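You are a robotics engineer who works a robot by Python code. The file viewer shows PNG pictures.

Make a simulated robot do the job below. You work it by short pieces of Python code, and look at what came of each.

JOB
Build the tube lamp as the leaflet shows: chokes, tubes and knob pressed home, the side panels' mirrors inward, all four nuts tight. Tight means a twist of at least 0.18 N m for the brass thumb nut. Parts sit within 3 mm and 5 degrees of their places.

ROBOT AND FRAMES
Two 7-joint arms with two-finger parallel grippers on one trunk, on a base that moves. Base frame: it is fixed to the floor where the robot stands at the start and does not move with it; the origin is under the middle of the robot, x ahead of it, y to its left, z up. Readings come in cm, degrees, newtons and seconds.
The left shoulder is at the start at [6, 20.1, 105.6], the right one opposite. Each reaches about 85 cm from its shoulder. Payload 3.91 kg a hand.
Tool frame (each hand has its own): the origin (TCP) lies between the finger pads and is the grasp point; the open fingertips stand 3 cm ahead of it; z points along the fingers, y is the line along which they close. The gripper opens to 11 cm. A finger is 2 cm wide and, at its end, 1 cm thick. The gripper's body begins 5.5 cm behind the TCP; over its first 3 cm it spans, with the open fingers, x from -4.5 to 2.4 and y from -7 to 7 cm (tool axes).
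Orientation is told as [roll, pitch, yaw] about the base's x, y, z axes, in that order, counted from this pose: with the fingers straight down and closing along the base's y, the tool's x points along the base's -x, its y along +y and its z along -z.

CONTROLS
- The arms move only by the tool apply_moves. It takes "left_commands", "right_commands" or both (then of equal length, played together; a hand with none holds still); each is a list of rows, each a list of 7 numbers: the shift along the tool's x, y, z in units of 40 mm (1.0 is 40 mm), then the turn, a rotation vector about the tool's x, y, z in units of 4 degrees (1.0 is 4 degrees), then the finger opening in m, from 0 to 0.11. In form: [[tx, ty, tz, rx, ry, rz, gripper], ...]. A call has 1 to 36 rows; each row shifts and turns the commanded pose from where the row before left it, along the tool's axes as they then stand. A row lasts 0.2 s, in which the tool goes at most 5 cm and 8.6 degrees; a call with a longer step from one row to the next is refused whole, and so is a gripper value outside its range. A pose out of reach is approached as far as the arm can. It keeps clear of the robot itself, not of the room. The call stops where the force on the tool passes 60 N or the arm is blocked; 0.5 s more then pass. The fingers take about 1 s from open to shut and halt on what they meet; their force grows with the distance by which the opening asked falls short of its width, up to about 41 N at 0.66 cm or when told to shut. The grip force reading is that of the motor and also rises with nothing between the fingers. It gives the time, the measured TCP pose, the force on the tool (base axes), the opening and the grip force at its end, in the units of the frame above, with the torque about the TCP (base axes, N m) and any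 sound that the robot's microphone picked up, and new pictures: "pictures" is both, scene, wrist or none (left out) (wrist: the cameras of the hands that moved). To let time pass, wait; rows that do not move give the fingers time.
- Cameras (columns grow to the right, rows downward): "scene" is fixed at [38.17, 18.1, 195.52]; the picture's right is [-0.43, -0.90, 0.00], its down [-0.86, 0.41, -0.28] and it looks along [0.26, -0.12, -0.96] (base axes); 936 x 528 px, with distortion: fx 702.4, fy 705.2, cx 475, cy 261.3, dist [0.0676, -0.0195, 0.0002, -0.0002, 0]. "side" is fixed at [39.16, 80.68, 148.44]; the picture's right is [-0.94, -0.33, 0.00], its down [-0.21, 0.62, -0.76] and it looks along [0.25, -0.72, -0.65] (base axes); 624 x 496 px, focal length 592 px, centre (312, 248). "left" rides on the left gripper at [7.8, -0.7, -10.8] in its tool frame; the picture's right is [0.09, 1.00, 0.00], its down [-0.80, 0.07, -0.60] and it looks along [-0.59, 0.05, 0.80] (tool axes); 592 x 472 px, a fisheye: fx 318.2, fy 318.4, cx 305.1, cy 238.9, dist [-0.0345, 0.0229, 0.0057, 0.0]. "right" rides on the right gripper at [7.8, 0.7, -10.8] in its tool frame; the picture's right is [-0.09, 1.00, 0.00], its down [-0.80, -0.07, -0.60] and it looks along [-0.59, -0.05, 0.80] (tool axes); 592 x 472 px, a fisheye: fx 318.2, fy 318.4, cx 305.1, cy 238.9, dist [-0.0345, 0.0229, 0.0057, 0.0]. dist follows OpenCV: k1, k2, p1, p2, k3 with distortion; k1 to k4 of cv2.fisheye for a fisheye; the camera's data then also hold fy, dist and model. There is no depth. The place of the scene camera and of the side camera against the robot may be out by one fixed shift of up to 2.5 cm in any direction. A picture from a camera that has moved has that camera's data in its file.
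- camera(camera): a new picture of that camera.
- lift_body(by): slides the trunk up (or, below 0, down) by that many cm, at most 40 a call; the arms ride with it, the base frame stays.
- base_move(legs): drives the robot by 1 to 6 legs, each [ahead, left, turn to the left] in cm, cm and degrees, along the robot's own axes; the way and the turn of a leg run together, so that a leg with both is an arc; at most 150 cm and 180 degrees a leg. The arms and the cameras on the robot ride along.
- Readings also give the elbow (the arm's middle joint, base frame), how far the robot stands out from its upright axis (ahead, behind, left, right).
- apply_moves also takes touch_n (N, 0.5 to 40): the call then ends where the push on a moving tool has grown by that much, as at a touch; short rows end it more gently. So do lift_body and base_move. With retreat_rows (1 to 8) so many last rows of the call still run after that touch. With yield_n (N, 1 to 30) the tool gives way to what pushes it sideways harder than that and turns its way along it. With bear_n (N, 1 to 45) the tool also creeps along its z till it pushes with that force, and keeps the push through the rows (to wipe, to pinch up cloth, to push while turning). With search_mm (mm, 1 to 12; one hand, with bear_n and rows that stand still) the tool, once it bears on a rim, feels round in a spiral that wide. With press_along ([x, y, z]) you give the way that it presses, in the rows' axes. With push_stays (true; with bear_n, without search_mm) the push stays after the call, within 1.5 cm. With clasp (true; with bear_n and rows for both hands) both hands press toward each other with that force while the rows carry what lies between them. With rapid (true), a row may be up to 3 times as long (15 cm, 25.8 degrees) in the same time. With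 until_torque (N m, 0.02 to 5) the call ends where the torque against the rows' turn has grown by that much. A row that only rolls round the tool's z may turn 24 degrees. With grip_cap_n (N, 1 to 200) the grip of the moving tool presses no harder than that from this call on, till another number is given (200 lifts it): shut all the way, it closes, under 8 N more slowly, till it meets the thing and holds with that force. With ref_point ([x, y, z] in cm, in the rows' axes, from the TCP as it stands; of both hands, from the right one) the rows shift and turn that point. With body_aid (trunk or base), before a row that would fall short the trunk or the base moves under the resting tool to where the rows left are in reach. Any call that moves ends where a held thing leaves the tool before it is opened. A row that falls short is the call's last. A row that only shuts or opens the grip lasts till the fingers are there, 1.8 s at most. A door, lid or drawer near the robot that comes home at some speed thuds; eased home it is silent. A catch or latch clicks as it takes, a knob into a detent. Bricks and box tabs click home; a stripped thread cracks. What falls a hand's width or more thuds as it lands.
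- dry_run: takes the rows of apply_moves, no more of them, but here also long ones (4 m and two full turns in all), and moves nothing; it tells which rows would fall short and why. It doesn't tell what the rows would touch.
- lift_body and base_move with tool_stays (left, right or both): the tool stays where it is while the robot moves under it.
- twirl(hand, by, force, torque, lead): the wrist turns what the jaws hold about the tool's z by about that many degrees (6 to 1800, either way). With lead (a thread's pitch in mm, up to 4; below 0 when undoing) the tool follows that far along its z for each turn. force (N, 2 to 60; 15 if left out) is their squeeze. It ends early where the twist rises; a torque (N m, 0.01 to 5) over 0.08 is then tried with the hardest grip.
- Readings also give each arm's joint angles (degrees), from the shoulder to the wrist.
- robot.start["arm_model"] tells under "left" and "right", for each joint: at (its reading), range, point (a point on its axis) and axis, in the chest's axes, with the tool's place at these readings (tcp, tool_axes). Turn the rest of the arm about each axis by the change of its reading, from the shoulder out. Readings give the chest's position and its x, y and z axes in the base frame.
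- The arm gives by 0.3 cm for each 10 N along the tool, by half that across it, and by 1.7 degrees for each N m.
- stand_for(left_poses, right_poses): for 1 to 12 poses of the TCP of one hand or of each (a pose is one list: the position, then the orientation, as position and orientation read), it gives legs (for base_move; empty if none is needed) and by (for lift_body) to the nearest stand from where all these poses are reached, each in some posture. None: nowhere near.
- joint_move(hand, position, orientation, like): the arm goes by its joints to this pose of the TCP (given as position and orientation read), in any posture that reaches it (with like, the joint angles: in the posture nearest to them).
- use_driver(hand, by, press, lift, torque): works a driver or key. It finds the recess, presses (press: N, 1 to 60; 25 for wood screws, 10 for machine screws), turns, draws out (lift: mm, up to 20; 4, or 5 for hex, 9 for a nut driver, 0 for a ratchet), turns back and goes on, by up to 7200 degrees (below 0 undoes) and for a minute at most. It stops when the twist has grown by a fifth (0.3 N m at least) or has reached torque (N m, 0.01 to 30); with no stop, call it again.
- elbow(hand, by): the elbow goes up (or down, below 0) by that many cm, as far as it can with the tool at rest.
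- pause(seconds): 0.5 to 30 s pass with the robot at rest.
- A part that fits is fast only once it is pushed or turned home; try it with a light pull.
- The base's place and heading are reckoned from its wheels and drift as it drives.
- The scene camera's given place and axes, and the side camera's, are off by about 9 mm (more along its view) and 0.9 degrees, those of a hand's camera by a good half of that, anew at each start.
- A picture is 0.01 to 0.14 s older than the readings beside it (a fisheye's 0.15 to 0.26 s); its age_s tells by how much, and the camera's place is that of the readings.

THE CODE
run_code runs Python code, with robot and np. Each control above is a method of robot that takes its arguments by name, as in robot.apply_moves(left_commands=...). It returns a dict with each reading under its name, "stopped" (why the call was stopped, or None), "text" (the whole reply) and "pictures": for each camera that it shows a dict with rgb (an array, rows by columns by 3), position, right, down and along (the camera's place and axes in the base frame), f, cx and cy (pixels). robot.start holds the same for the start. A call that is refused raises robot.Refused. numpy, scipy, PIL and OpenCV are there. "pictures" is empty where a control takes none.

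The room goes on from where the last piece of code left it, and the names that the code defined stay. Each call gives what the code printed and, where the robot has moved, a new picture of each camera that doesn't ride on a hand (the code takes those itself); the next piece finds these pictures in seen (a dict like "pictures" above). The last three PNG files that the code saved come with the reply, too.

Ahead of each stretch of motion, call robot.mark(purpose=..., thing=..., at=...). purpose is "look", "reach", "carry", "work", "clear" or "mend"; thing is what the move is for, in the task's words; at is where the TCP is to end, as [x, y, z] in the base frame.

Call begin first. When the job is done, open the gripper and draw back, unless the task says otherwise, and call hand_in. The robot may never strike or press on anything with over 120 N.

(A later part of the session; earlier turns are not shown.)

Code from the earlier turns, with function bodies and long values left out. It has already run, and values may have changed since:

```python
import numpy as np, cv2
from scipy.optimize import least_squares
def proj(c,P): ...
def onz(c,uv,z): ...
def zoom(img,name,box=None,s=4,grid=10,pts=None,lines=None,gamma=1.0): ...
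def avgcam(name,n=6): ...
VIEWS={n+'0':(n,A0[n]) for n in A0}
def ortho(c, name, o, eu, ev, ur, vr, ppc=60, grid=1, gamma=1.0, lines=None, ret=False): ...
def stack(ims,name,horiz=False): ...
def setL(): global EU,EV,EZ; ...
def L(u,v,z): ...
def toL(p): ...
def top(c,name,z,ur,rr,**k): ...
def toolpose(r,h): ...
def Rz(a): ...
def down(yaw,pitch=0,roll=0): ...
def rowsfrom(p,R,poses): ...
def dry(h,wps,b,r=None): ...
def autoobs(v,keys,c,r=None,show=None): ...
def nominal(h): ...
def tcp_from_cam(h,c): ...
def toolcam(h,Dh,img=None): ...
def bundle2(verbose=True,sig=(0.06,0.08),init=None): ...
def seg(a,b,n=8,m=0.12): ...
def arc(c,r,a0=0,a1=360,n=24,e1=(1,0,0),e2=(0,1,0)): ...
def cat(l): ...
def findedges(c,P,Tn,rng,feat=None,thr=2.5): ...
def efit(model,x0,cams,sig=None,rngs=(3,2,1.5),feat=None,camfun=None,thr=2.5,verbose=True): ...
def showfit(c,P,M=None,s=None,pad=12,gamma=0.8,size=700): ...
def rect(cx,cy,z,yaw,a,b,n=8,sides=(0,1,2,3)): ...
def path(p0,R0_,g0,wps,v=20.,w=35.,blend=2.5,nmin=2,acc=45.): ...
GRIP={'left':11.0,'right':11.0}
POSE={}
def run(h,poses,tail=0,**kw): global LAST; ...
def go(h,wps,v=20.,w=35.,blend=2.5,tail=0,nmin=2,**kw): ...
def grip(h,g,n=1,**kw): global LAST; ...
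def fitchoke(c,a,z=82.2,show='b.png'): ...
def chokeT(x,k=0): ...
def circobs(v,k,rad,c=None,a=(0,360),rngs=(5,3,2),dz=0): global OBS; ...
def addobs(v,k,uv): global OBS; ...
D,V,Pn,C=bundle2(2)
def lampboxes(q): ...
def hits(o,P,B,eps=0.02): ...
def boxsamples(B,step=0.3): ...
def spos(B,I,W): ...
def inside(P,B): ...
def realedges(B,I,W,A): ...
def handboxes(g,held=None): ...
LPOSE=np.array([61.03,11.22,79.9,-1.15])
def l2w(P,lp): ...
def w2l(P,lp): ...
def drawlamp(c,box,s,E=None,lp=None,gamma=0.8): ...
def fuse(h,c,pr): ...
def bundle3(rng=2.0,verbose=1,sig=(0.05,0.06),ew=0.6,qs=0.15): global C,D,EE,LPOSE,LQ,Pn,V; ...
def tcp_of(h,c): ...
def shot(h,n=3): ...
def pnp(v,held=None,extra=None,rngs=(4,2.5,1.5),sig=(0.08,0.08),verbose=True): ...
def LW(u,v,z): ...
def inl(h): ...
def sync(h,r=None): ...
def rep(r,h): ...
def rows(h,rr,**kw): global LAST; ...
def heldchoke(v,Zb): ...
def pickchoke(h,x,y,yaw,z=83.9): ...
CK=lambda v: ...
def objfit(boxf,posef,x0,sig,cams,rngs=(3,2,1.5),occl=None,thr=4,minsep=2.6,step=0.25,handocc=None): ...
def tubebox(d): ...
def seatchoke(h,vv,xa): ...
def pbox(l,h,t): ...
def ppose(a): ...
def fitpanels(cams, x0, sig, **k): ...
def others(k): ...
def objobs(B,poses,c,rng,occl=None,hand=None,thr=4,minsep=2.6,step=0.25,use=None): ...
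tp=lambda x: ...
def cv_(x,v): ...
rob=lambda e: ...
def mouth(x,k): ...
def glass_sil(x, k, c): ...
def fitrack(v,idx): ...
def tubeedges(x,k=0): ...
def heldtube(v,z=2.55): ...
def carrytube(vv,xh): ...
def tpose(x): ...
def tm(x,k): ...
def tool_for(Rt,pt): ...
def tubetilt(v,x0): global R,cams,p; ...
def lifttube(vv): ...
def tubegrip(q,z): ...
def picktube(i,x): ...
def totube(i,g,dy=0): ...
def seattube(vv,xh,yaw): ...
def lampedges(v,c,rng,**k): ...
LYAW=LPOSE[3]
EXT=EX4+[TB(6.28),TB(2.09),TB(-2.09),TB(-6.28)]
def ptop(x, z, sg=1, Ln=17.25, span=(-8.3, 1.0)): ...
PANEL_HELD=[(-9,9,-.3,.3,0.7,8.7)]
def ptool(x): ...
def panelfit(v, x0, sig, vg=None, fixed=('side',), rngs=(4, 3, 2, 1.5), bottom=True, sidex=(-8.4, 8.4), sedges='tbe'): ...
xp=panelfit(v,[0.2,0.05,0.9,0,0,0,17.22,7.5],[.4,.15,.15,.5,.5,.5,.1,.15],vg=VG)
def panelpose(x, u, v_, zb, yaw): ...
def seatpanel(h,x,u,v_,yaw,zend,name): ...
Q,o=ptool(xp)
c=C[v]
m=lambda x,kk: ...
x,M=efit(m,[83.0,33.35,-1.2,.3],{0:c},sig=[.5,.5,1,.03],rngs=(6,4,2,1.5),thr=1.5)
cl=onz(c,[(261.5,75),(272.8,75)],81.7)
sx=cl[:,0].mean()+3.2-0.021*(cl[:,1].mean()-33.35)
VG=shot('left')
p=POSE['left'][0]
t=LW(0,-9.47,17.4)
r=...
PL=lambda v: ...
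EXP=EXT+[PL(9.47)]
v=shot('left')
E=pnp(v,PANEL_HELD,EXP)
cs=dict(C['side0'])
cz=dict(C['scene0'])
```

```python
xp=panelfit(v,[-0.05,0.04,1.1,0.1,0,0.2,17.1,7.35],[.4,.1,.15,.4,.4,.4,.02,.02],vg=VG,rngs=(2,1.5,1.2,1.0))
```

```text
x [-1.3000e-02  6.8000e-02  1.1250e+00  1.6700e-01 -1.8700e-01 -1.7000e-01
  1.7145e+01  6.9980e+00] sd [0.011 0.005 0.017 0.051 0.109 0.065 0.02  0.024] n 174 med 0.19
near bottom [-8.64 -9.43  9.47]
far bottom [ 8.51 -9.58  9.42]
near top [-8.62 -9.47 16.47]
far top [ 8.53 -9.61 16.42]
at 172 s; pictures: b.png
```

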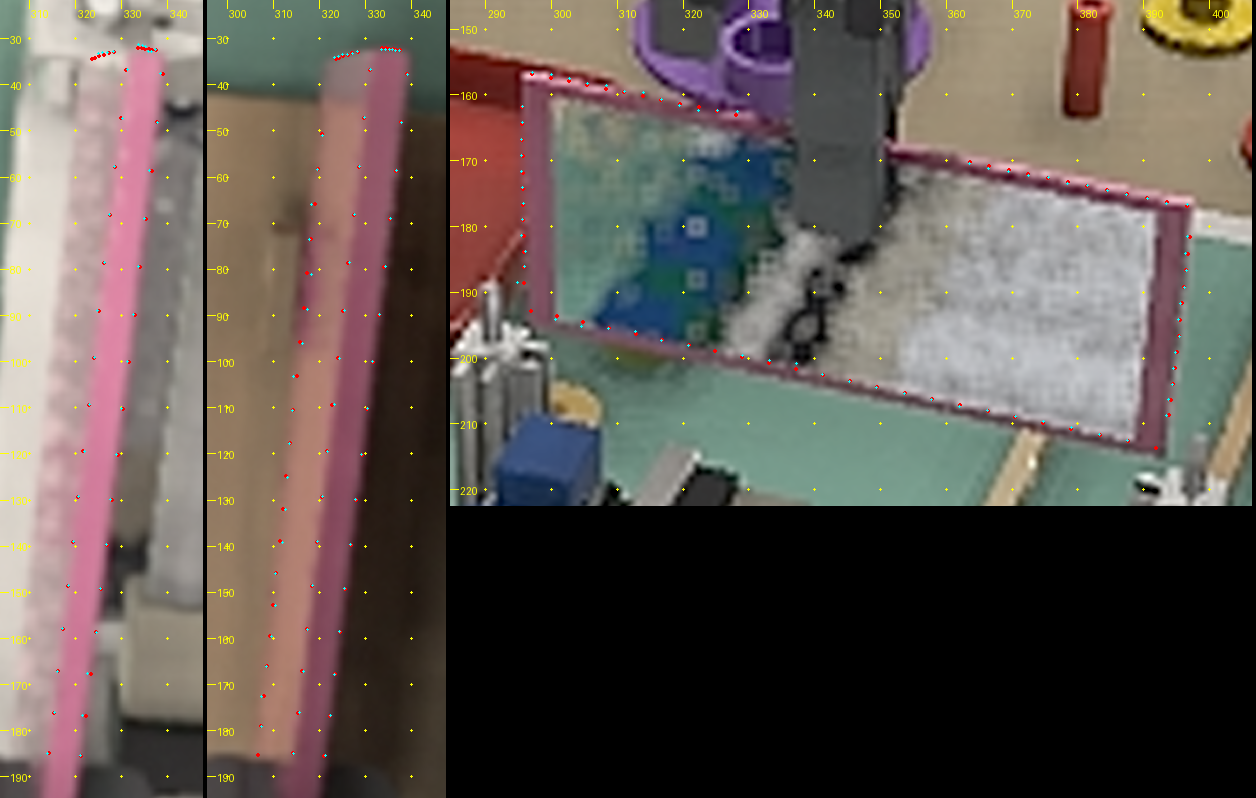

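```python
xp[7]=7.37;xp[5]=-0.1
r=seatpanel('left',xp,0,-9.47,0,0.5,'side panel')
v=shot('left');E=pnp(v,PANEL_HELD,EXP)
Q,o=ptool(xp);print('bottom',w2l(POSE['left'][0]+POSE['left'][1]@(o+Q@np.array([0,0,xp[7]])),LPOSE).round(2))
zoom(C[v]['rgb'],'a.png',(240,0,480,300),3.5,grid=20)
```

```text
t 174.2 stop: None | pos [60.97  1.97 95.75] [-0.12 -0.06 -0.97] lamp [ 0.   -9.32 15.66] F [-0.6, -0.7, -1.8] Tq [-0.04, 0.01, -0.01] gap 0.18 gf 41.2 q [-26.4, 31.7, 1.3, 107.4, -23.3, 52.7, 42.5] trunk 105.44
t 177.6 stop: stopped in row 13 (left hand): the force on the tool changed by as much as was asked; the commanded pose now lies on the row's line, as far along as the tool got | pos [60.82  1.77 89.85] [ 0.04  0.4  -0.99] lamp [-0.14 -9.53  9.76] F [-0.4, 2.8, -0.9] Tq [0.05, 0.0, -0.03] gap 0.18 gf 40.9 q [-25.7, 39.1, -1.1, 109.6, -25.8, 43.3, 44.6] trunk 105.44
   > stopped in row 13 (left hand): the force on the tool changed by as much as was asked; the commanded pose now lies on the row's line, as far along as the tool got
view left43
pnp [-0.1   0.1   0.03  0.01  0.03  0.02] n 355 med 0.24 tcp in lamp [-0.05 -9.61  9.79] [ 0.08  0.41 -0.98]
bottom [-0.07 -9.52  1.3 ]
at 178 s; pictures: scene, side, a.png
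```

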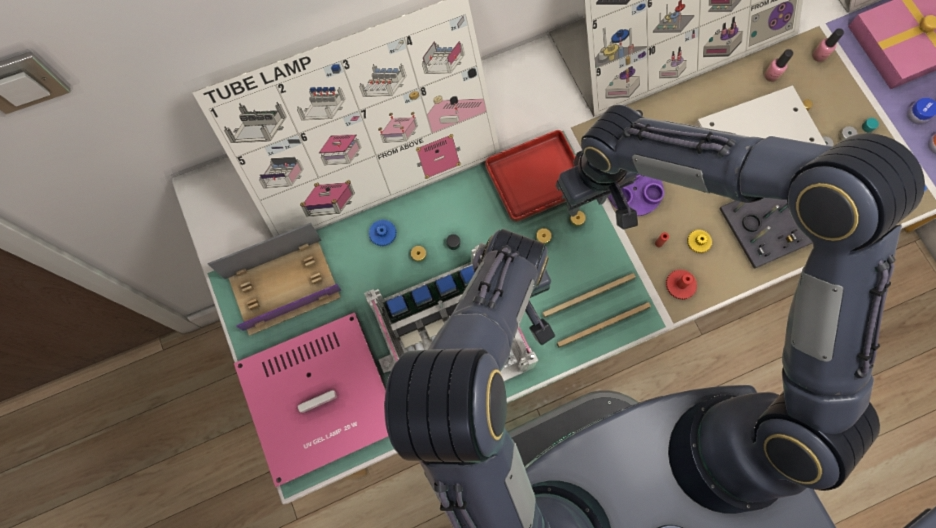

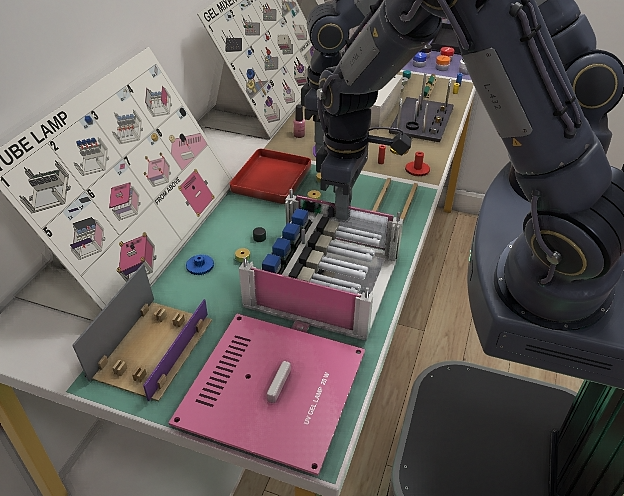

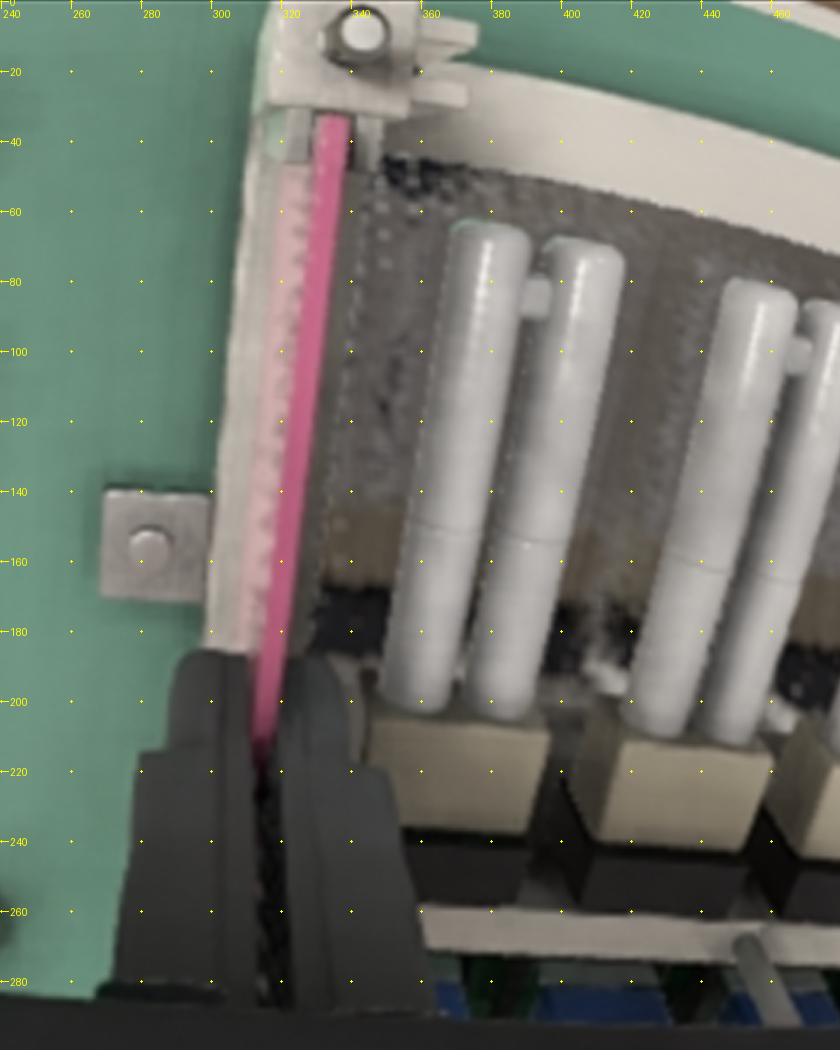

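```python
r=go('left',[panelpose(xp,0,-9.45,1.05,0),panelpose(xp,0,-9.45,0.3,0)],v=1.2,blend=0.1,touch_n=7,tail=1)
v=shot('left');E=pnp(v,PANEL_HELD,EXP)
print('bottom',w2l(POSE['left'][0]+POSE['left'][1]@(o+Q@np.array([0,0,xp[7]])),LPOSE).round(2))
```

```text
t 179.0 stop: None | pos [60.92  1.74 89.26] [-0.1   0.03 -0.99] lamp [-0.04 -9.56  9.17] F [-3.0, 3.6, 5.0] Tq [0.27, -0.16, -0.01] gap 0.18 gf 40.7 q [-25.6, 39.9, -1.5, 110.1, -26.4, 41.5, 44.9] trunk 105.45
view left44
pnp [-0.02 -0.01  0.08  0.03 -0.08 -0.  ] n 307 med 0.25 tcp in lamp [-0.   -9.59  9.09] [-0.17  0.05 -1.03]
bottom [ 0.03 -9.54  0.6 ]
at 179 s; pictures: scene, side
```

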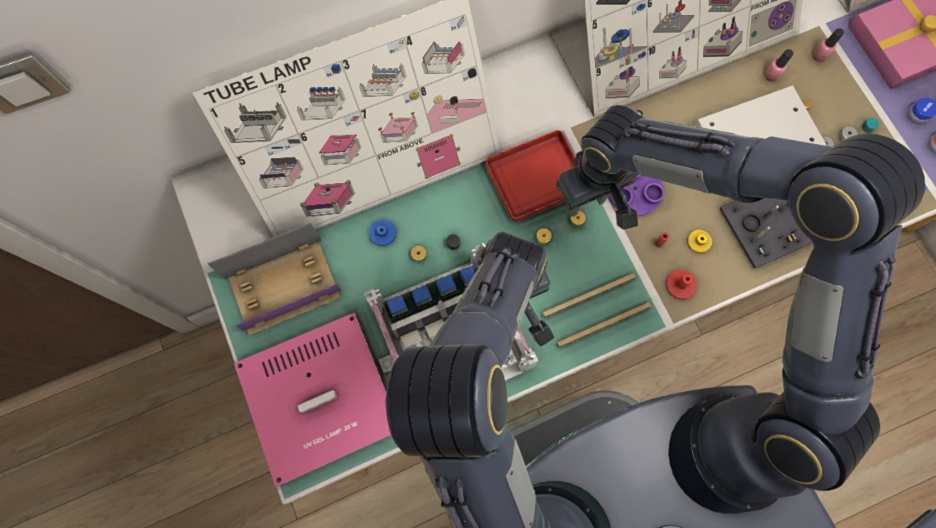

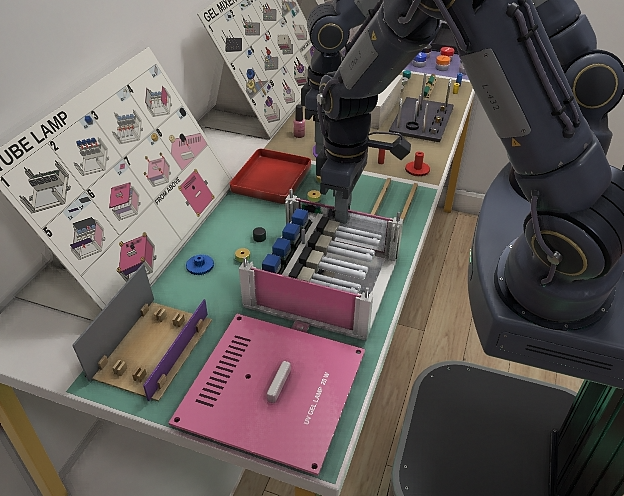

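```python
p=POSE['left'][0]
robot.mark(purpose='clear',thing='side panel',at=[p[0],p[1],94.5])
grip('left',0.8);p=POSE['left'][0]
robot.mark(purpose='reach',thing='back panel',at=[85.95,33.3,92.2])
r=go('left',[((p[0],p[1],95.0),LYAW,0.8),((85.95,33.3,94.7),-91.2,2.2),((85.95,33.3,92.2),-91.2,2.2)],w=40,blend=1.5,tail=2)
v=shot('left');c=C[v]
m=lambda x,kk:ptop(x,87.7,-1,17.15)
x,M=efit(m,[86.22,33.3,-1.2,.3],{0:c},sig=[.5,.5,1,.03],rngs=(2.5,2,1.5),thr=1.5)
showfit(c,m(x,0)[0],M[0],pad=14,size=800).save('b.png');zoom(c['rgb'],'a.png',(130,0,530,300),3,grid=20);print(POSE['left'][0])
```

```text
t 180.4 stop: None | pos [60.93  1.71 89.28] [-0.17  0.11 -1.05] lamp [-0.04 -9.58  9.19] F [0.7, 0.2, 1.2] Tq [-0.01, 0.01, 0.01] gap 0.74 gf 0.1 q [-25.7, 39.9, -1.5, 110.1, -26.3, 41.6, 44.9] trunk 105.44
t 184.7 stop: None | pos [85.94 33.41 91.61] [ -0.18  -0.49 -90.95] lamp [24.35 22.6  11.52] F [-0.3, 0.3, -0.1] Tq [0.0, -0.01, -0.03] gap 2.16 gf 0.1 q [17.4, 61.5, 15.1, 36.9, -33.0, 80.4, -96.5] trunk 105.47
view left45
x [86.125 33.211 -1.236  0.282] sd [0.005 0.008 0.061 0.006] n 45 med 0.13
[85.94037809 33.40837107 91.60827752]
at 185 s; pictures: scene, side, b.png, a.png
```

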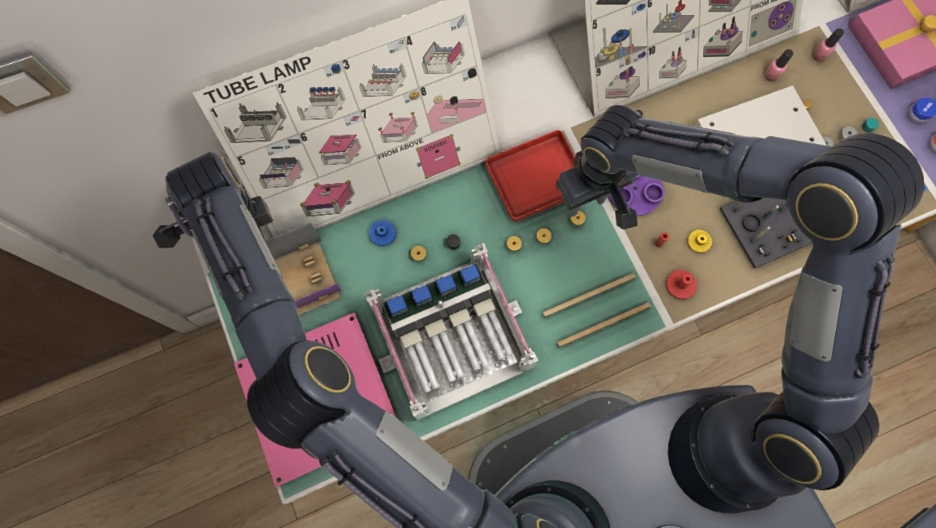

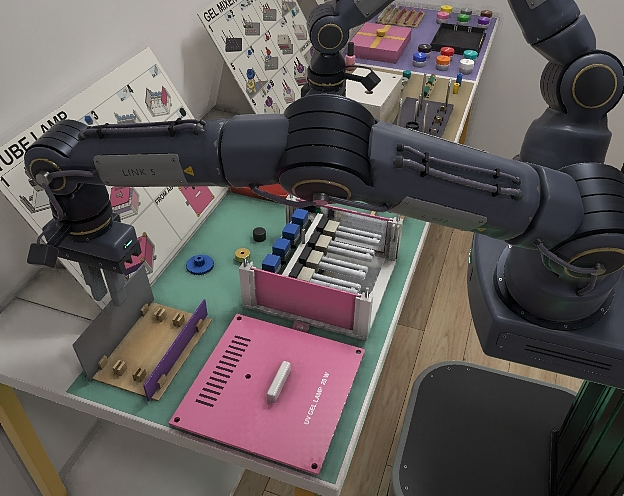

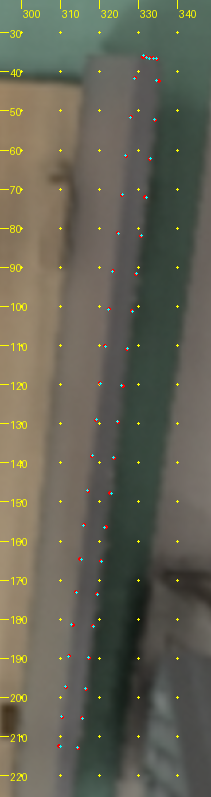

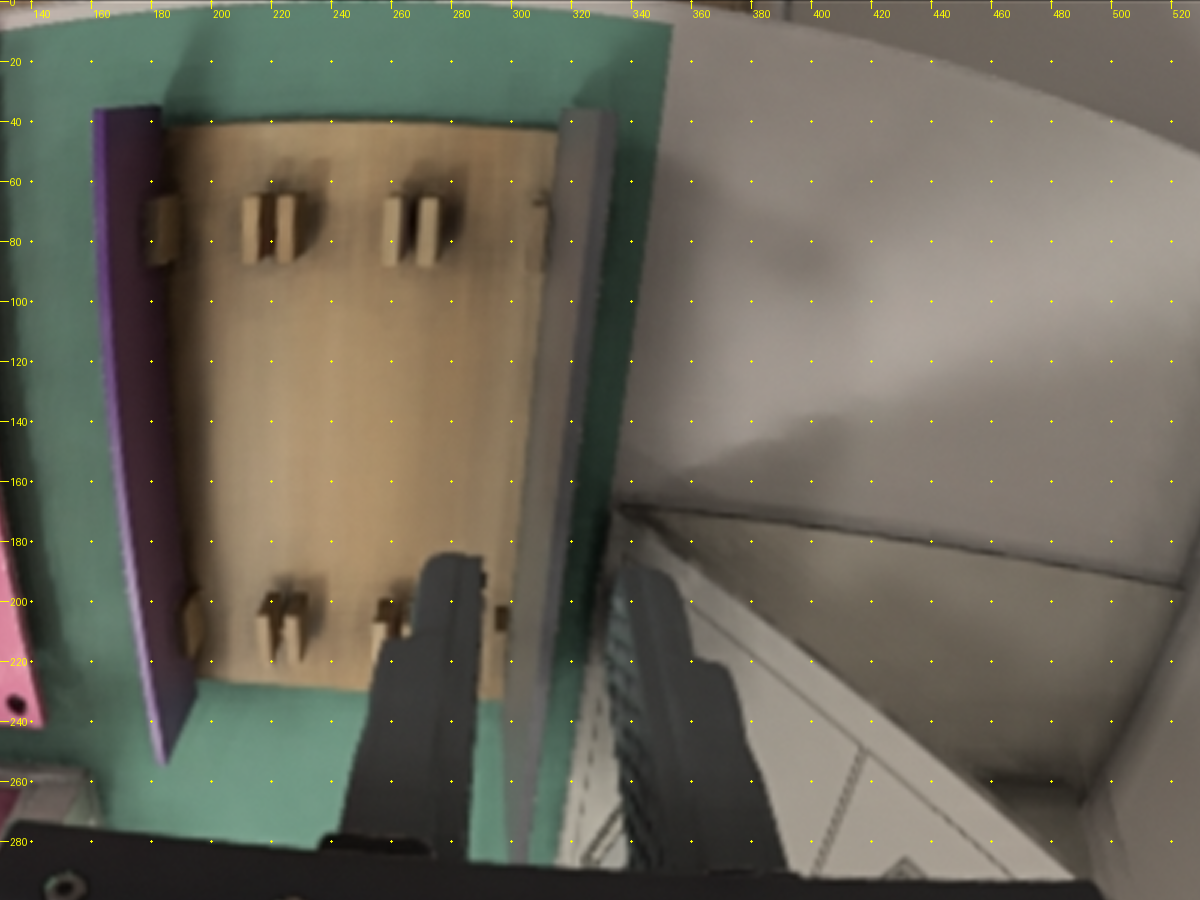

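```python
t=np.array([85.8,33.22,88.75])
robot.mark(purpose='reach',thing='back panel',at=list(t))
r=go('left',[(t+[0,0,2.1],-91.2,2.0),(t,-91.2,2.0)],v=8,blend=0.6,touch_n=4)
assert not r['stopped']
r=grip('left',0,n=3)
VG=shot('left');p=POSE['left'][0];t=LW(9.5,0,17.4)
robot.mark(purpose='carry',thing='back panel',at=list(t))
r=go('left',[((p[0],p[1],92.5),-91.2,0),((p[0]-3,p[1],100.3),-91.2,0),((t[0]+1,t[1]+1,100.5),LYAW-90,0),(t,LYAW-90,0)],v=18,w=40,blend=1.2,tail=2)
EXP=EXT+[PL(9.47),PL(-9.47)]
v=shot('left');E=pnp(v,PANEL_HELD,EXP)
drawlamp(C[v],(0,0,400,300),3.8,E).save('a.png')
cs=dict(C['side0']);cs['rgb']=avgcam('side',3)[0]['rgb'];cz=dict(C['scene0']);cz['rgb']=avgcam('scene',3)[0]['rgb']
stack([zoom(cs['rgb'],None,(210,130,340,310),4.5),zoom(cz['rgb'],None,(350,200,520,330),4.5)],'c.png',True)
```

```text
t 186.3 stop: None | pos [85.87 33.24 88.7 ] [ 6.000e-02  3.800e-01 -9.104e+01] lamp [24.28 22.43  8.61] F [1.1, 0.9, -0.9] Tq [0.04, 0.04, 0.0] gap 2.04 gf 0.1 q [18.1, 62.4, 14.3, 40.2, -33.7, 75.9, -95.2] trunk 105.47
t 187.2 stop: None | pos [85.73 33.17 88.8 ] [ 2.000e-02  3.700e-01 -9.101e+01] lamp [24.14 22.36  8.72] F [-0.8, -0.1, 0.5] Tq [0.02, -0.02, -0.02] gap 0.2 gf 41.4 q [18.0, 62.4, 14.3, 40.3, -33.7, 75.9, -95.1] trunk 105.47
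view left46
t 190.9 stop: None | pos [70.64 11.3  97.5 ] [-6.000e-02 -2.900e-01 -9.129e+01] lamp [ 9.48  0.19 17.42] F [-0.4, -0.1, -0.6] Tq [-0.06, 0.03, 0.01] gap 0.2 gf 40.6 q [0.6, 35.3, 18.5, 90.9, -33.1, 64.9, -59.4] trunk 105.47
view left47
pnp [-0.02  0.1  -0.08 -0.1  -0.07 -0.1 ] n 492 med 0.26 tcp in lamp [ 9.45  0.14 17.55] [ -0.17  -0.4  -91.25]
at 191 s; pictures: scene, side, a.png, c.png
```

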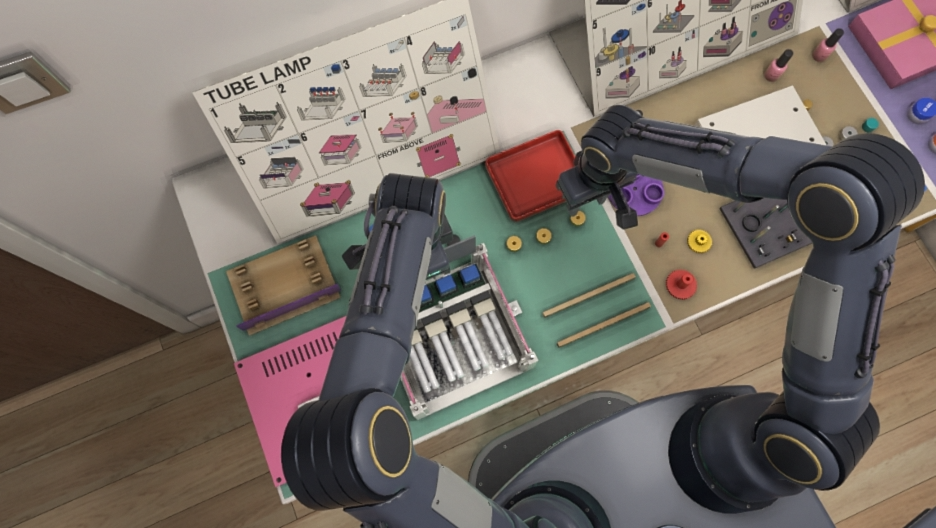

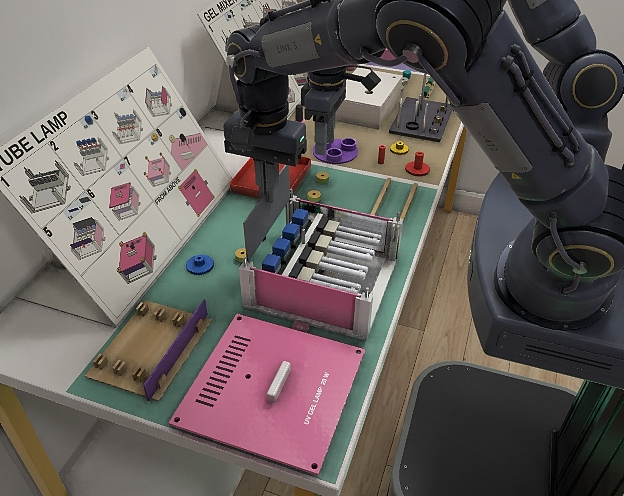

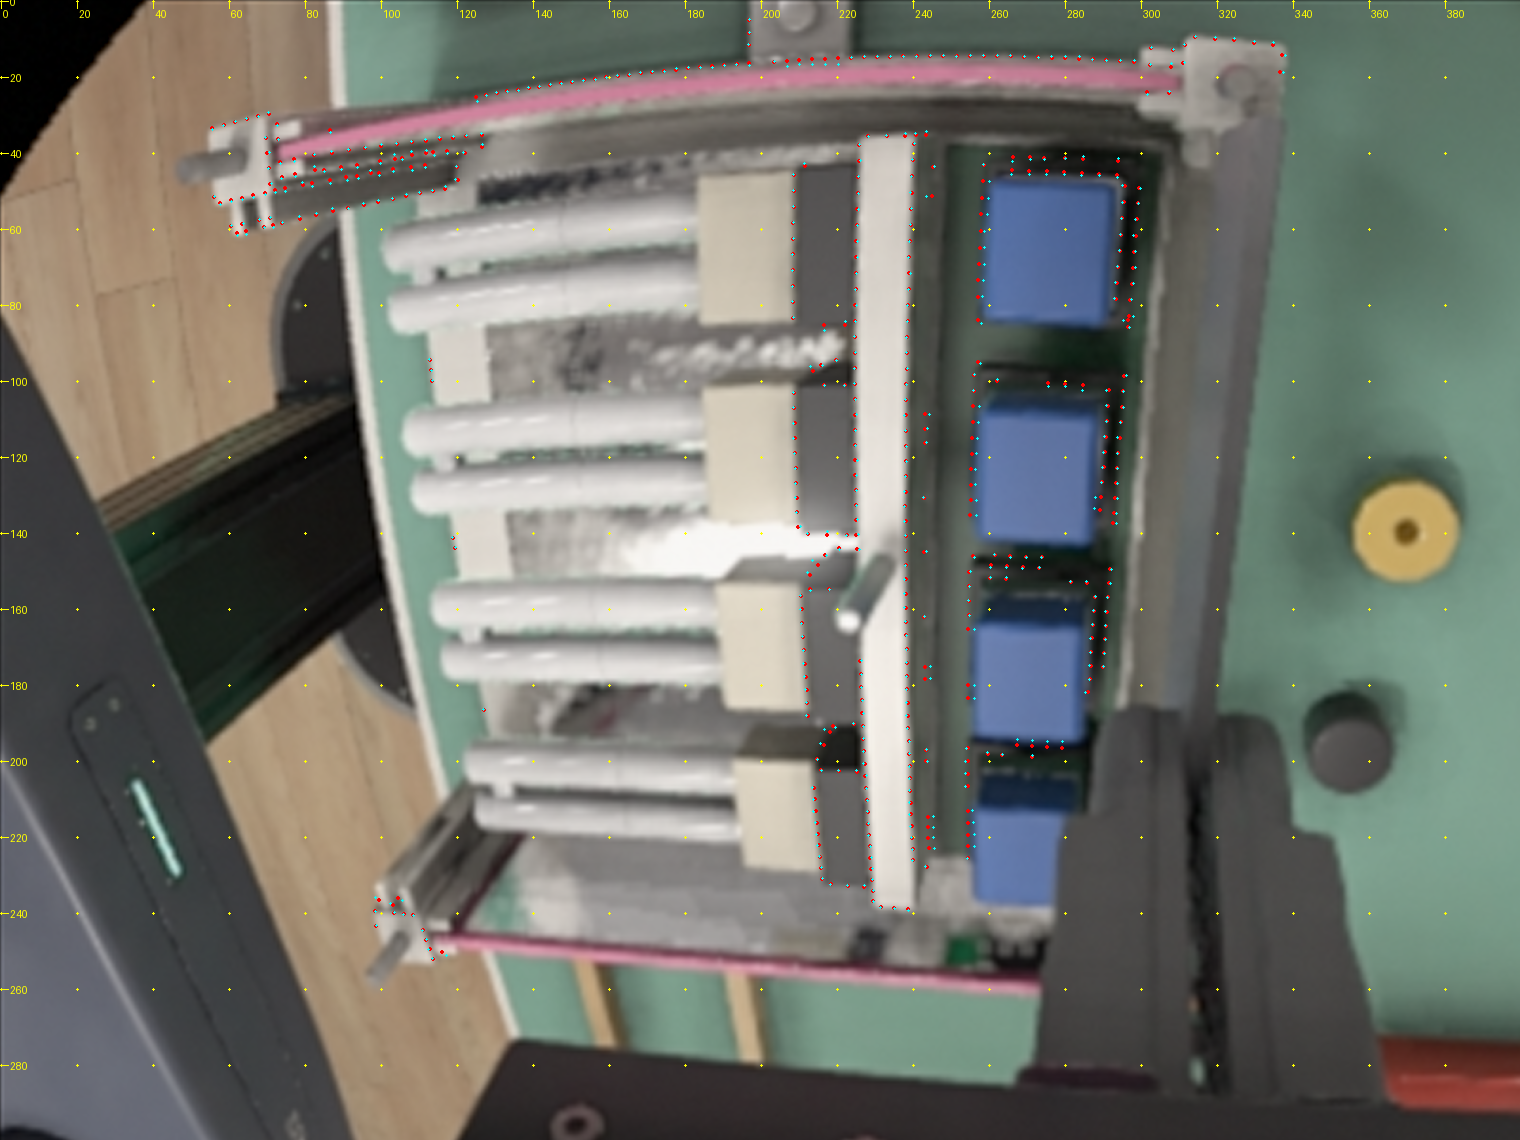

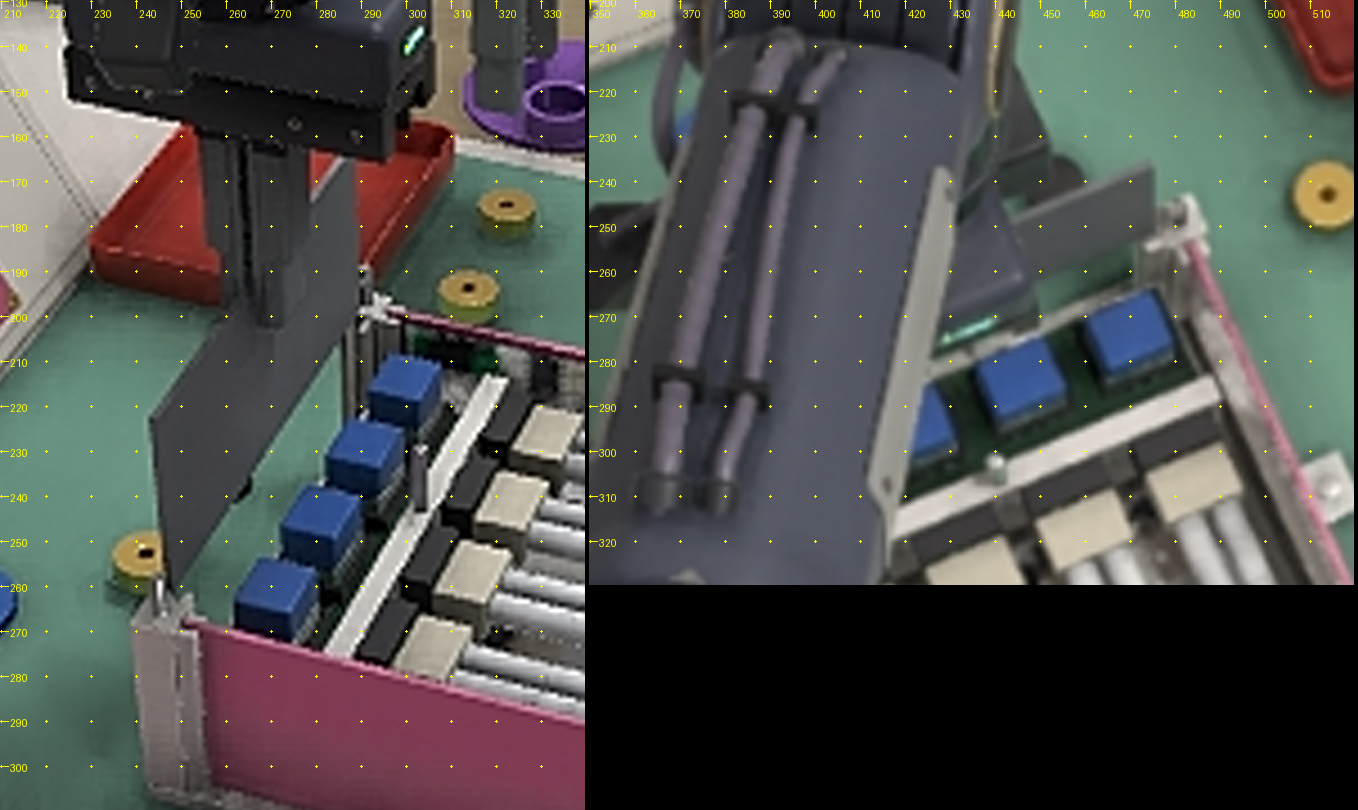

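```python
def efit(model,x0,cams,sig=None,rngs=(3,2,1.5),feat=None,camfun=None,thr=2.5,verbose=True):
    x=np.array(x0,float);x0=x.copy()
    cf=(lambda x,k:cams[k]) if camfun is None else camfun
    for rng in rngs:
        M={k:findedges(cf(x,k),*model(x,k),rng,feat,thr) for k in cams}
        def f(x,pri=True):
            r=[(((proj(cf(x,k),model(x,k)[0])-q)*n).sum(1)[ok])/0.3 for k,(q,n,ok) in M.items()]
            if not pri: return np.concatenate(r)
            r=[rob(a) for a in r]
            if sig is not None: r.append((x-x0)/np.array(sig))
            return np.concatenate(r)
        s=least_squares(f,x);x=s.x
    e=f(x,False)*0.3
    try: sd=np.sqrt(np.diag(np.linalg.inv(s.jac.T@s.jac)))
    except Exception: sd=x*np.nan
    if verbose: print('x',x.round(3).tolist(),'sd',sd.round(3).tolist(),'n',len(e),'med',np.median(np.abs(e)).round(2))
    return x,M
def panelfit2(v,x0,sig,spec,vg=None,rngs=(2.5,2,1.5,1.2)):
    """spec: camera -> list of ((x,y,z),(x,y,z),n) in units of half length, half thickness, height"""
    h=VIEWS[v][0];p,R=tcp_of(h,C[v]);cams={}
    for k in spec:
        if k=='hand': cams[k]=toolcam(h,D[h],C[v]['rgb'])
        elif k=='grasp': cams[k]=toolcam(h,D[h],C[vg]['rgb'])
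        else: cams[k]=dict(C[k+'0']);cams[k]['rgb']=avgcam(k,3)[0]['rgb']
    def m(x,k):
        Q,o=ptool(x);S_=np.array([x[6]/2,0.15,x[7]])
        f=(lambda a:o+Q@(S_*a)) if k in('hand','grasp') else (lambda a:p+R@(o+Q@(S_*a)))
        return cat([seg(f(np.array(a)),f(np.array(b)),n,0) for a,b,n in spec[k]])
    x,M=efit(m,x0,cams,sig=sig,rngs=rngs,thr=2)
    stack([showfit(cams[k],m(x,k)[0],M[k],size=700,pad=10) for k in cams],'b.png',True)
    Q,o=ptool(x)
    for nm,a in [('near bottom',(x[6]/2,0,x[7])),('far bottom',(-x[6]/2,0,x[7])),('near top',(x[6]/2,0,0)),('far top',(-x[6]/2,0,0))]:
        print(nm,w2l(p+R@(o+Q@np.array(a)),LPOSE).round(2))
    return x
TOPO=((.25,1,0),(.97,1,0),16);TOPI=((.25,-1,0),(.97,-1,0),16);END=((1,-.5,0),(1,.5,0),6);BOT=((-.15,-1,1),(.85,-1,1),20);VERT=((1,-1,.25),(1,-1,.8),6)
spec={'hand':[TOPO,END,VERT],'grasp':[TOPO,TOPI,END,BOT,VERT],
 'side':[((.3,1,0),(.95,1,0),10),((1,1,.1),(1,1,.55),8),((-.85,-1,1),(.3,-1,1),10),((.6,-1,1),(.9,-1,1),4),((-1,-1,.15),(-1,-1,.65),8),((-.55,1,0),(-.85,1,0),4)],
 'scene':[((-.55,1,0),(-.95,1,0),10),((-1,0,.15),(-1,0,.7),6),((-.35,-1,1),(-.8,-1,1),8)]}
xp=panelfit2(v,[0.05,0.05,1.1,0.15,0,0.0,17.12,7.37],[.3,.05,.15,.3,.4,.3,.04,.05],spec,vg=VG)
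```

```text
x [0.063, 0.124, 1.629, 0.169, -0.571, 0.418, 17.179, 7.388] sd [0.011, 0.006, 0.026, 0.048, 0.099, 0.056, 0.019, 0.033] n 154 med 0.22
near bottom [9.53 8.65 8.39]
far bottom [ 9.45 -8.53  8.68]
near top [ 9.61  8.77 15.78]
far top [ 9.52 -8.4  16.07]
at 191 s; pictures: b.png
```

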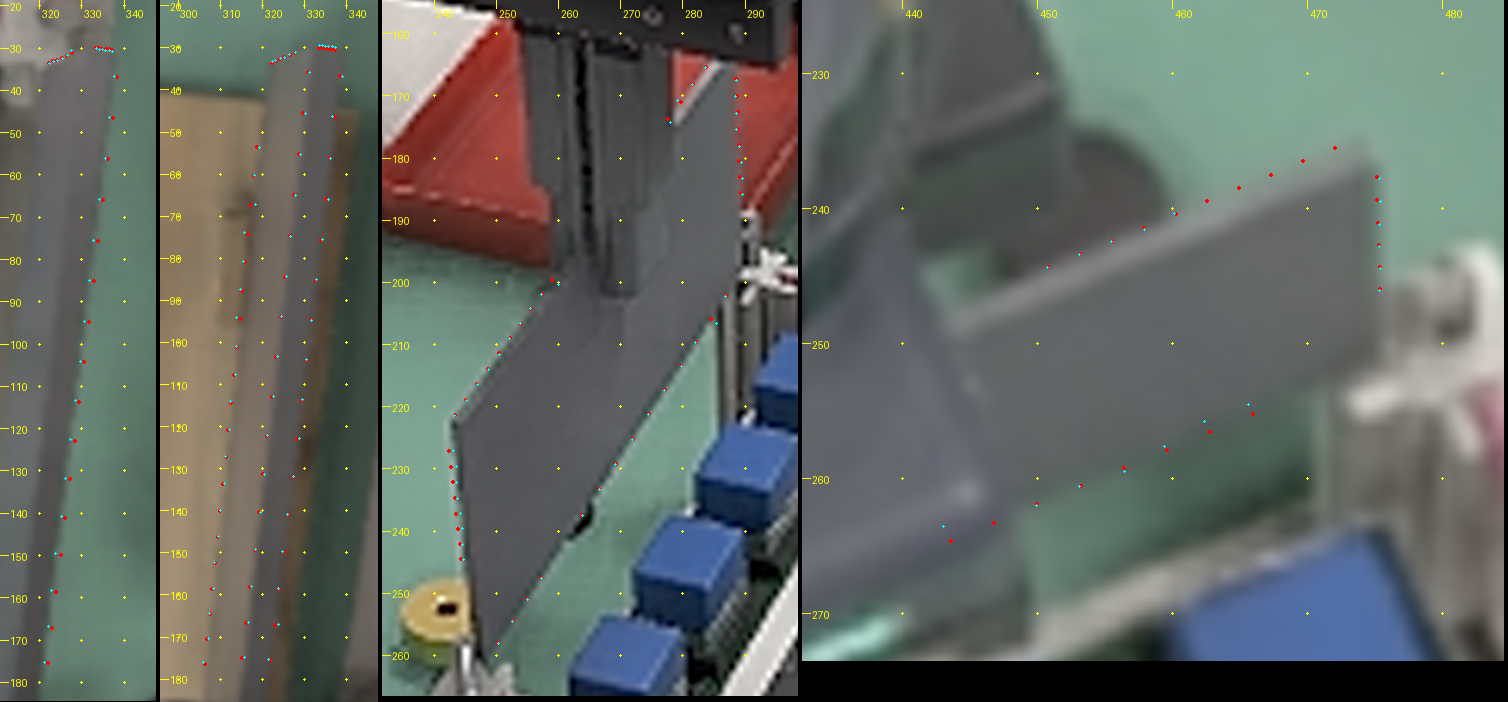

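```python
import inspect
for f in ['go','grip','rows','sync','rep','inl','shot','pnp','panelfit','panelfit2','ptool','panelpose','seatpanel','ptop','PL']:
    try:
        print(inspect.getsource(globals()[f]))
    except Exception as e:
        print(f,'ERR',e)
print(xp, POSE['left'], GRIP)
```

```text
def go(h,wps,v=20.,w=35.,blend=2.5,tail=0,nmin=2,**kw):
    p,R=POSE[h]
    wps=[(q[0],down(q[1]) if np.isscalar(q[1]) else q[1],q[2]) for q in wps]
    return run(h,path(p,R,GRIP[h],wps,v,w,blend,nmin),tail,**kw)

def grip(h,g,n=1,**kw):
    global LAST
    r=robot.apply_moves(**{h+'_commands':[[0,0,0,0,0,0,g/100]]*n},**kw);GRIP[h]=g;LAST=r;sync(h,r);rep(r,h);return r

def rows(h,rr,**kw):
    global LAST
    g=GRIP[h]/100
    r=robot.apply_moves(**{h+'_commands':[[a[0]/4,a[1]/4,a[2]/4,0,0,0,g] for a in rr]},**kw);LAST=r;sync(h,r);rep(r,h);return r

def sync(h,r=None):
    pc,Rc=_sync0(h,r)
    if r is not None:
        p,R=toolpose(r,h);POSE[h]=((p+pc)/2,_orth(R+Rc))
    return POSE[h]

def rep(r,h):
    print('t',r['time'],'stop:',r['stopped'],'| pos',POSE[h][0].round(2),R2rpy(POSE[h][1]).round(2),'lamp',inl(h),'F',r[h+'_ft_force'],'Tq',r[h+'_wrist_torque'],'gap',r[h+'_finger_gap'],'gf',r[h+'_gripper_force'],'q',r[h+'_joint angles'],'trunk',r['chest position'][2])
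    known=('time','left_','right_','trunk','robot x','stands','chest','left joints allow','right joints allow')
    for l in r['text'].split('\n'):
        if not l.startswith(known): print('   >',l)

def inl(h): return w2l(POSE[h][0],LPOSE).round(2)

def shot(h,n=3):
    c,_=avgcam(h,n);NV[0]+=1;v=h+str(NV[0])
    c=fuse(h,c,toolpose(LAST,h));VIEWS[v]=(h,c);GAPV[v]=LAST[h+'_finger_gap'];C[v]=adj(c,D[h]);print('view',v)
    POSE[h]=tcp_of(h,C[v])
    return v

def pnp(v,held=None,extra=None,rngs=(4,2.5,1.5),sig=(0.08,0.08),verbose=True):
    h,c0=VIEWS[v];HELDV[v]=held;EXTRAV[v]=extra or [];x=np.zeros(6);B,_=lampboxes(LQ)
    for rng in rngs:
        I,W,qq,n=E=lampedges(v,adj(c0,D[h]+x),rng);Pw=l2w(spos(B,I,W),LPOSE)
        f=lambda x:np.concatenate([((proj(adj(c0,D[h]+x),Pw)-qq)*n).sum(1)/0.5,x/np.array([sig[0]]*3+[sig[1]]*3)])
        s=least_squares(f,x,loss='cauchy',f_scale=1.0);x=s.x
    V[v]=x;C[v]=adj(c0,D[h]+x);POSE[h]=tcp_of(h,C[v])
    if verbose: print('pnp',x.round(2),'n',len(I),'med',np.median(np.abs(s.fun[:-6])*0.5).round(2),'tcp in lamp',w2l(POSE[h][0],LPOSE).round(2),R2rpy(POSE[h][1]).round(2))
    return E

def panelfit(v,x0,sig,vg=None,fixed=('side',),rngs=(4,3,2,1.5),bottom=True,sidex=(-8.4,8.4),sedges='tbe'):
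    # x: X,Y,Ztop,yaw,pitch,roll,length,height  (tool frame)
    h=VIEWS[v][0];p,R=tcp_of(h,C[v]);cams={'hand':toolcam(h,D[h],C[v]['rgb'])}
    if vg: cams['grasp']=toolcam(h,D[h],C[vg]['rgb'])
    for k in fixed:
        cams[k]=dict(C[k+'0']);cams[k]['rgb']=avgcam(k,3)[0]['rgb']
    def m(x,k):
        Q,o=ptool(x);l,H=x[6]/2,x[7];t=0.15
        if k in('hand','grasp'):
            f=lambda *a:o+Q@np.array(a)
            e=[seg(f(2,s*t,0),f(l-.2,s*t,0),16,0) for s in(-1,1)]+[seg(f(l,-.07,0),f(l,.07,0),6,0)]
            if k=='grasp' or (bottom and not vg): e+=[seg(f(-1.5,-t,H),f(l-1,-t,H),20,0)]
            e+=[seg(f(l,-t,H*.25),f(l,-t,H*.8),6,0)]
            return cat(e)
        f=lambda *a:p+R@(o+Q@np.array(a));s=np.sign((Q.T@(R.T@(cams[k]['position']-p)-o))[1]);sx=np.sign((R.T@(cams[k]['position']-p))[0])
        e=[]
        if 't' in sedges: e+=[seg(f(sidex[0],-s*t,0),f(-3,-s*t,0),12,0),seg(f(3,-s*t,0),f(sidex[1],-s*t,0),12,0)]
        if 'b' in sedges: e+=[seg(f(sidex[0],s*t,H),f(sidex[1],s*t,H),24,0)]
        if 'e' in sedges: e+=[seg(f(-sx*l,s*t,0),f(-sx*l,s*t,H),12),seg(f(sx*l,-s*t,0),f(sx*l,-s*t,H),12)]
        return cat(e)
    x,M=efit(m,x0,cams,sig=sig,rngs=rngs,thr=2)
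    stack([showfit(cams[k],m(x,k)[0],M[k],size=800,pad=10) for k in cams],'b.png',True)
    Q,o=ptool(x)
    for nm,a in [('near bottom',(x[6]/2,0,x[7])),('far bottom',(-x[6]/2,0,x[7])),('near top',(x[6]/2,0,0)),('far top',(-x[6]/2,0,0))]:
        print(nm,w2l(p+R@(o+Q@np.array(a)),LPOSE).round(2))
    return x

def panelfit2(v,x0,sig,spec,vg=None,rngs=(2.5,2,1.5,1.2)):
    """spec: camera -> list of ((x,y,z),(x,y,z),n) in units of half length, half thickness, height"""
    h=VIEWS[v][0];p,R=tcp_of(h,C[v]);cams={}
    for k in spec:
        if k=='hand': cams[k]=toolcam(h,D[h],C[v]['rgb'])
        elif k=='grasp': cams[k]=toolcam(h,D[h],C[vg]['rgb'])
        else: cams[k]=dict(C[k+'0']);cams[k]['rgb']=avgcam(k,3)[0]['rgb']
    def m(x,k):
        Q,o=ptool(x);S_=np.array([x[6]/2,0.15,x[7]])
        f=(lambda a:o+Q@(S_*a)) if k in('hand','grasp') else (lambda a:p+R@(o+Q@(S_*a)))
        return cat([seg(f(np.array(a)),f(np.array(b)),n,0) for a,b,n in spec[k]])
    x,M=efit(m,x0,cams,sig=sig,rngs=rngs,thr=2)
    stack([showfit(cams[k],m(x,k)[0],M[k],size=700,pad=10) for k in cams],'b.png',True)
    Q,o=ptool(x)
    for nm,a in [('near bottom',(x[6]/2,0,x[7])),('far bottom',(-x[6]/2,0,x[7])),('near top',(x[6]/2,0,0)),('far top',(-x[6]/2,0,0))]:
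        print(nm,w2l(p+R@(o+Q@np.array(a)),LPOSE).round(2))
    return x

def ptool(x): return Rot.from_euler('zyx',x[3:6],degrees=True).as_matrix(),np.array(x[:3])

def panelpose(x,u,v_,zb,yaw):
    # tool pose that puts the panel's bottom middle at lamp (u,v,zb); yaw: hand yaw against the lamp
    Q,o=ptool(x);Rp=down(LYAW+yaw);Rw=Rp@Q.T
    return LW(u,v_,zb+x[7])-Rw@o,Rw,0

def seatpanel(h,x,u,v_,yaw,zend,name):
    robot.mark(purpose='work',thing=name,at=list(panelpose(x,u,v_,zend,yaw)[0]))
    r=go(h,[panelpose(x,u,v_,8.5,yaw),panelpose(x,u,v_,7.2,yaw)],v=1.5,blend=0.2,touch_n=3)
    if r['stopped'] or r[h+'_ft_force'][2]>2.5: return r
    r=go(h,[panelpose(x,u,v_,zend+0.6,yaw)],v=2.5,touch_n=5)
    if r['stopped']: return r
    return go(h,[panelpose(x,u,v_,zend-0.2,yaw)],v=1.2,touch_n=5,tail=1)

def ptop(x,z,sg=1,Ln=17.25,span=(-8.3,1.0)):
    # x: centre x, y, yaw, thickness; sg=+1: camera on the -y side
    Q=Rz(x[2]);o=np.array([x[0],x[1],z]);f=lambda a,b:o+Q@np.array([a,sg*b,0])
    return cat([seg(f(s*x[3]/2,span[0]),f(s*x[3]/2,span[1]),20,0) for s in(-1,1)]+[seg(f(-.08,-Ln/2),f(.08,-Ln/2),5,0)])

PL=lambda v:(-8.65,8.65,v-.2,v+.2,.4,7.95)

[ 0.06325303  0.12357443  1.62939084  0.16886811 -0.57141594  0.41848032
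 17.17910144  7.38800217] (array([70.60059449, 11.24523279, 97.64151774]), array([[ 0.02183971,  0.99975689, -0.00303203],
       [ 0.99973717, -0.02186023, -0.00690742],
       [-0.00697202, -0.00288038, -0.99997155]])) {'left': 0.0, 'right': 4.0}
at 191 s; pictures: none, as the robot has not moved
```

```python
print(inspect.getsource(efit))
print('TOPO',TOPO,'\nTOPI',TOPI,'\nEND',END,'\nBOT',BOT,'\nVERT',VERT)
from PIL import Image
Image.fromarray(C['left47']['rgb'].astype(np.uint8)).resize((1184,944)).save('a.png')
Image.fromarray(C['left46']['rgb'].astype(np.uint8)).resize((1184,944)).save('b.png')
s=avgcam('side',3)[0]
Image.fromarray(s['rgb'].astype(np.uint8)).resize((1248,992),Image.BICUBIC).save('c.png')
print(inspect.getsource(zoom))
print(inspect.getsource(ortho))
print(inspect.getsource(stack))
```

```text
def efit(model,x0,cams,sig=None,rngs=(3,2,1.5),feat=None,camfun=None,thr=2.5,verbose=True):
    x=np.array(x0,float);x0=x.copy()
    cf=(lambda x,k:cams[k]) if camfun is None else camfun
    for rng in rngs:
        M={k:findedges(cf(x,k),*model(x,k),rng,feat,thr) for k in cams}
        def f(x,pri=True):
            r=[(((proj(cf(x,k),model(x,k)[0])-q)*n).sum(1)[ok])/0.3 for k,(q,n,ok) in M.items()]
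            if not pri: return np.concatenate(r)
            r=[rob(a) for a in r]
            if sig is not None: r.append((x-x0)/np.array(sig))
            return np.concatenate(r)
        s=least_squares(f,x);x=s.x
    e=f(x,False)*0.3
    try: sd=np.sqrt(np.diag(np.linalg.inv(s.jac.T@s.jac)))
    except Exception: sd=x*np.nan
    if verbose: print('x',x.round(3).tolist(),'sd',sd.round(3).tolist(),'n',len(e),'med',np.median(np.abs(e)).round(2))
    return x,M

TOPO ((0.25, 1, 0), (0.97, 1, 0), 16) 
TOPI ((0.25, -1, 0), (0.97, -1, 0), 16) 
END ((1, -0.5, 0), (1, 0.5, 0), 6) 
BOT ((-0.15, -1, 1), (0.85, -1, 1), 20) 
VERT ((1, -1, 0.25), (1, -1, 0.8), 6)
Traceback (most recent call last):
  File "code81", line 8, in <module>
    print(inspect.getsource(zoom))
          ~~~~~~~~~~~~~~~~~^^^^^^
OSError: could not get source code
at 191 s; pictures: a.png, b.png, c.png
```

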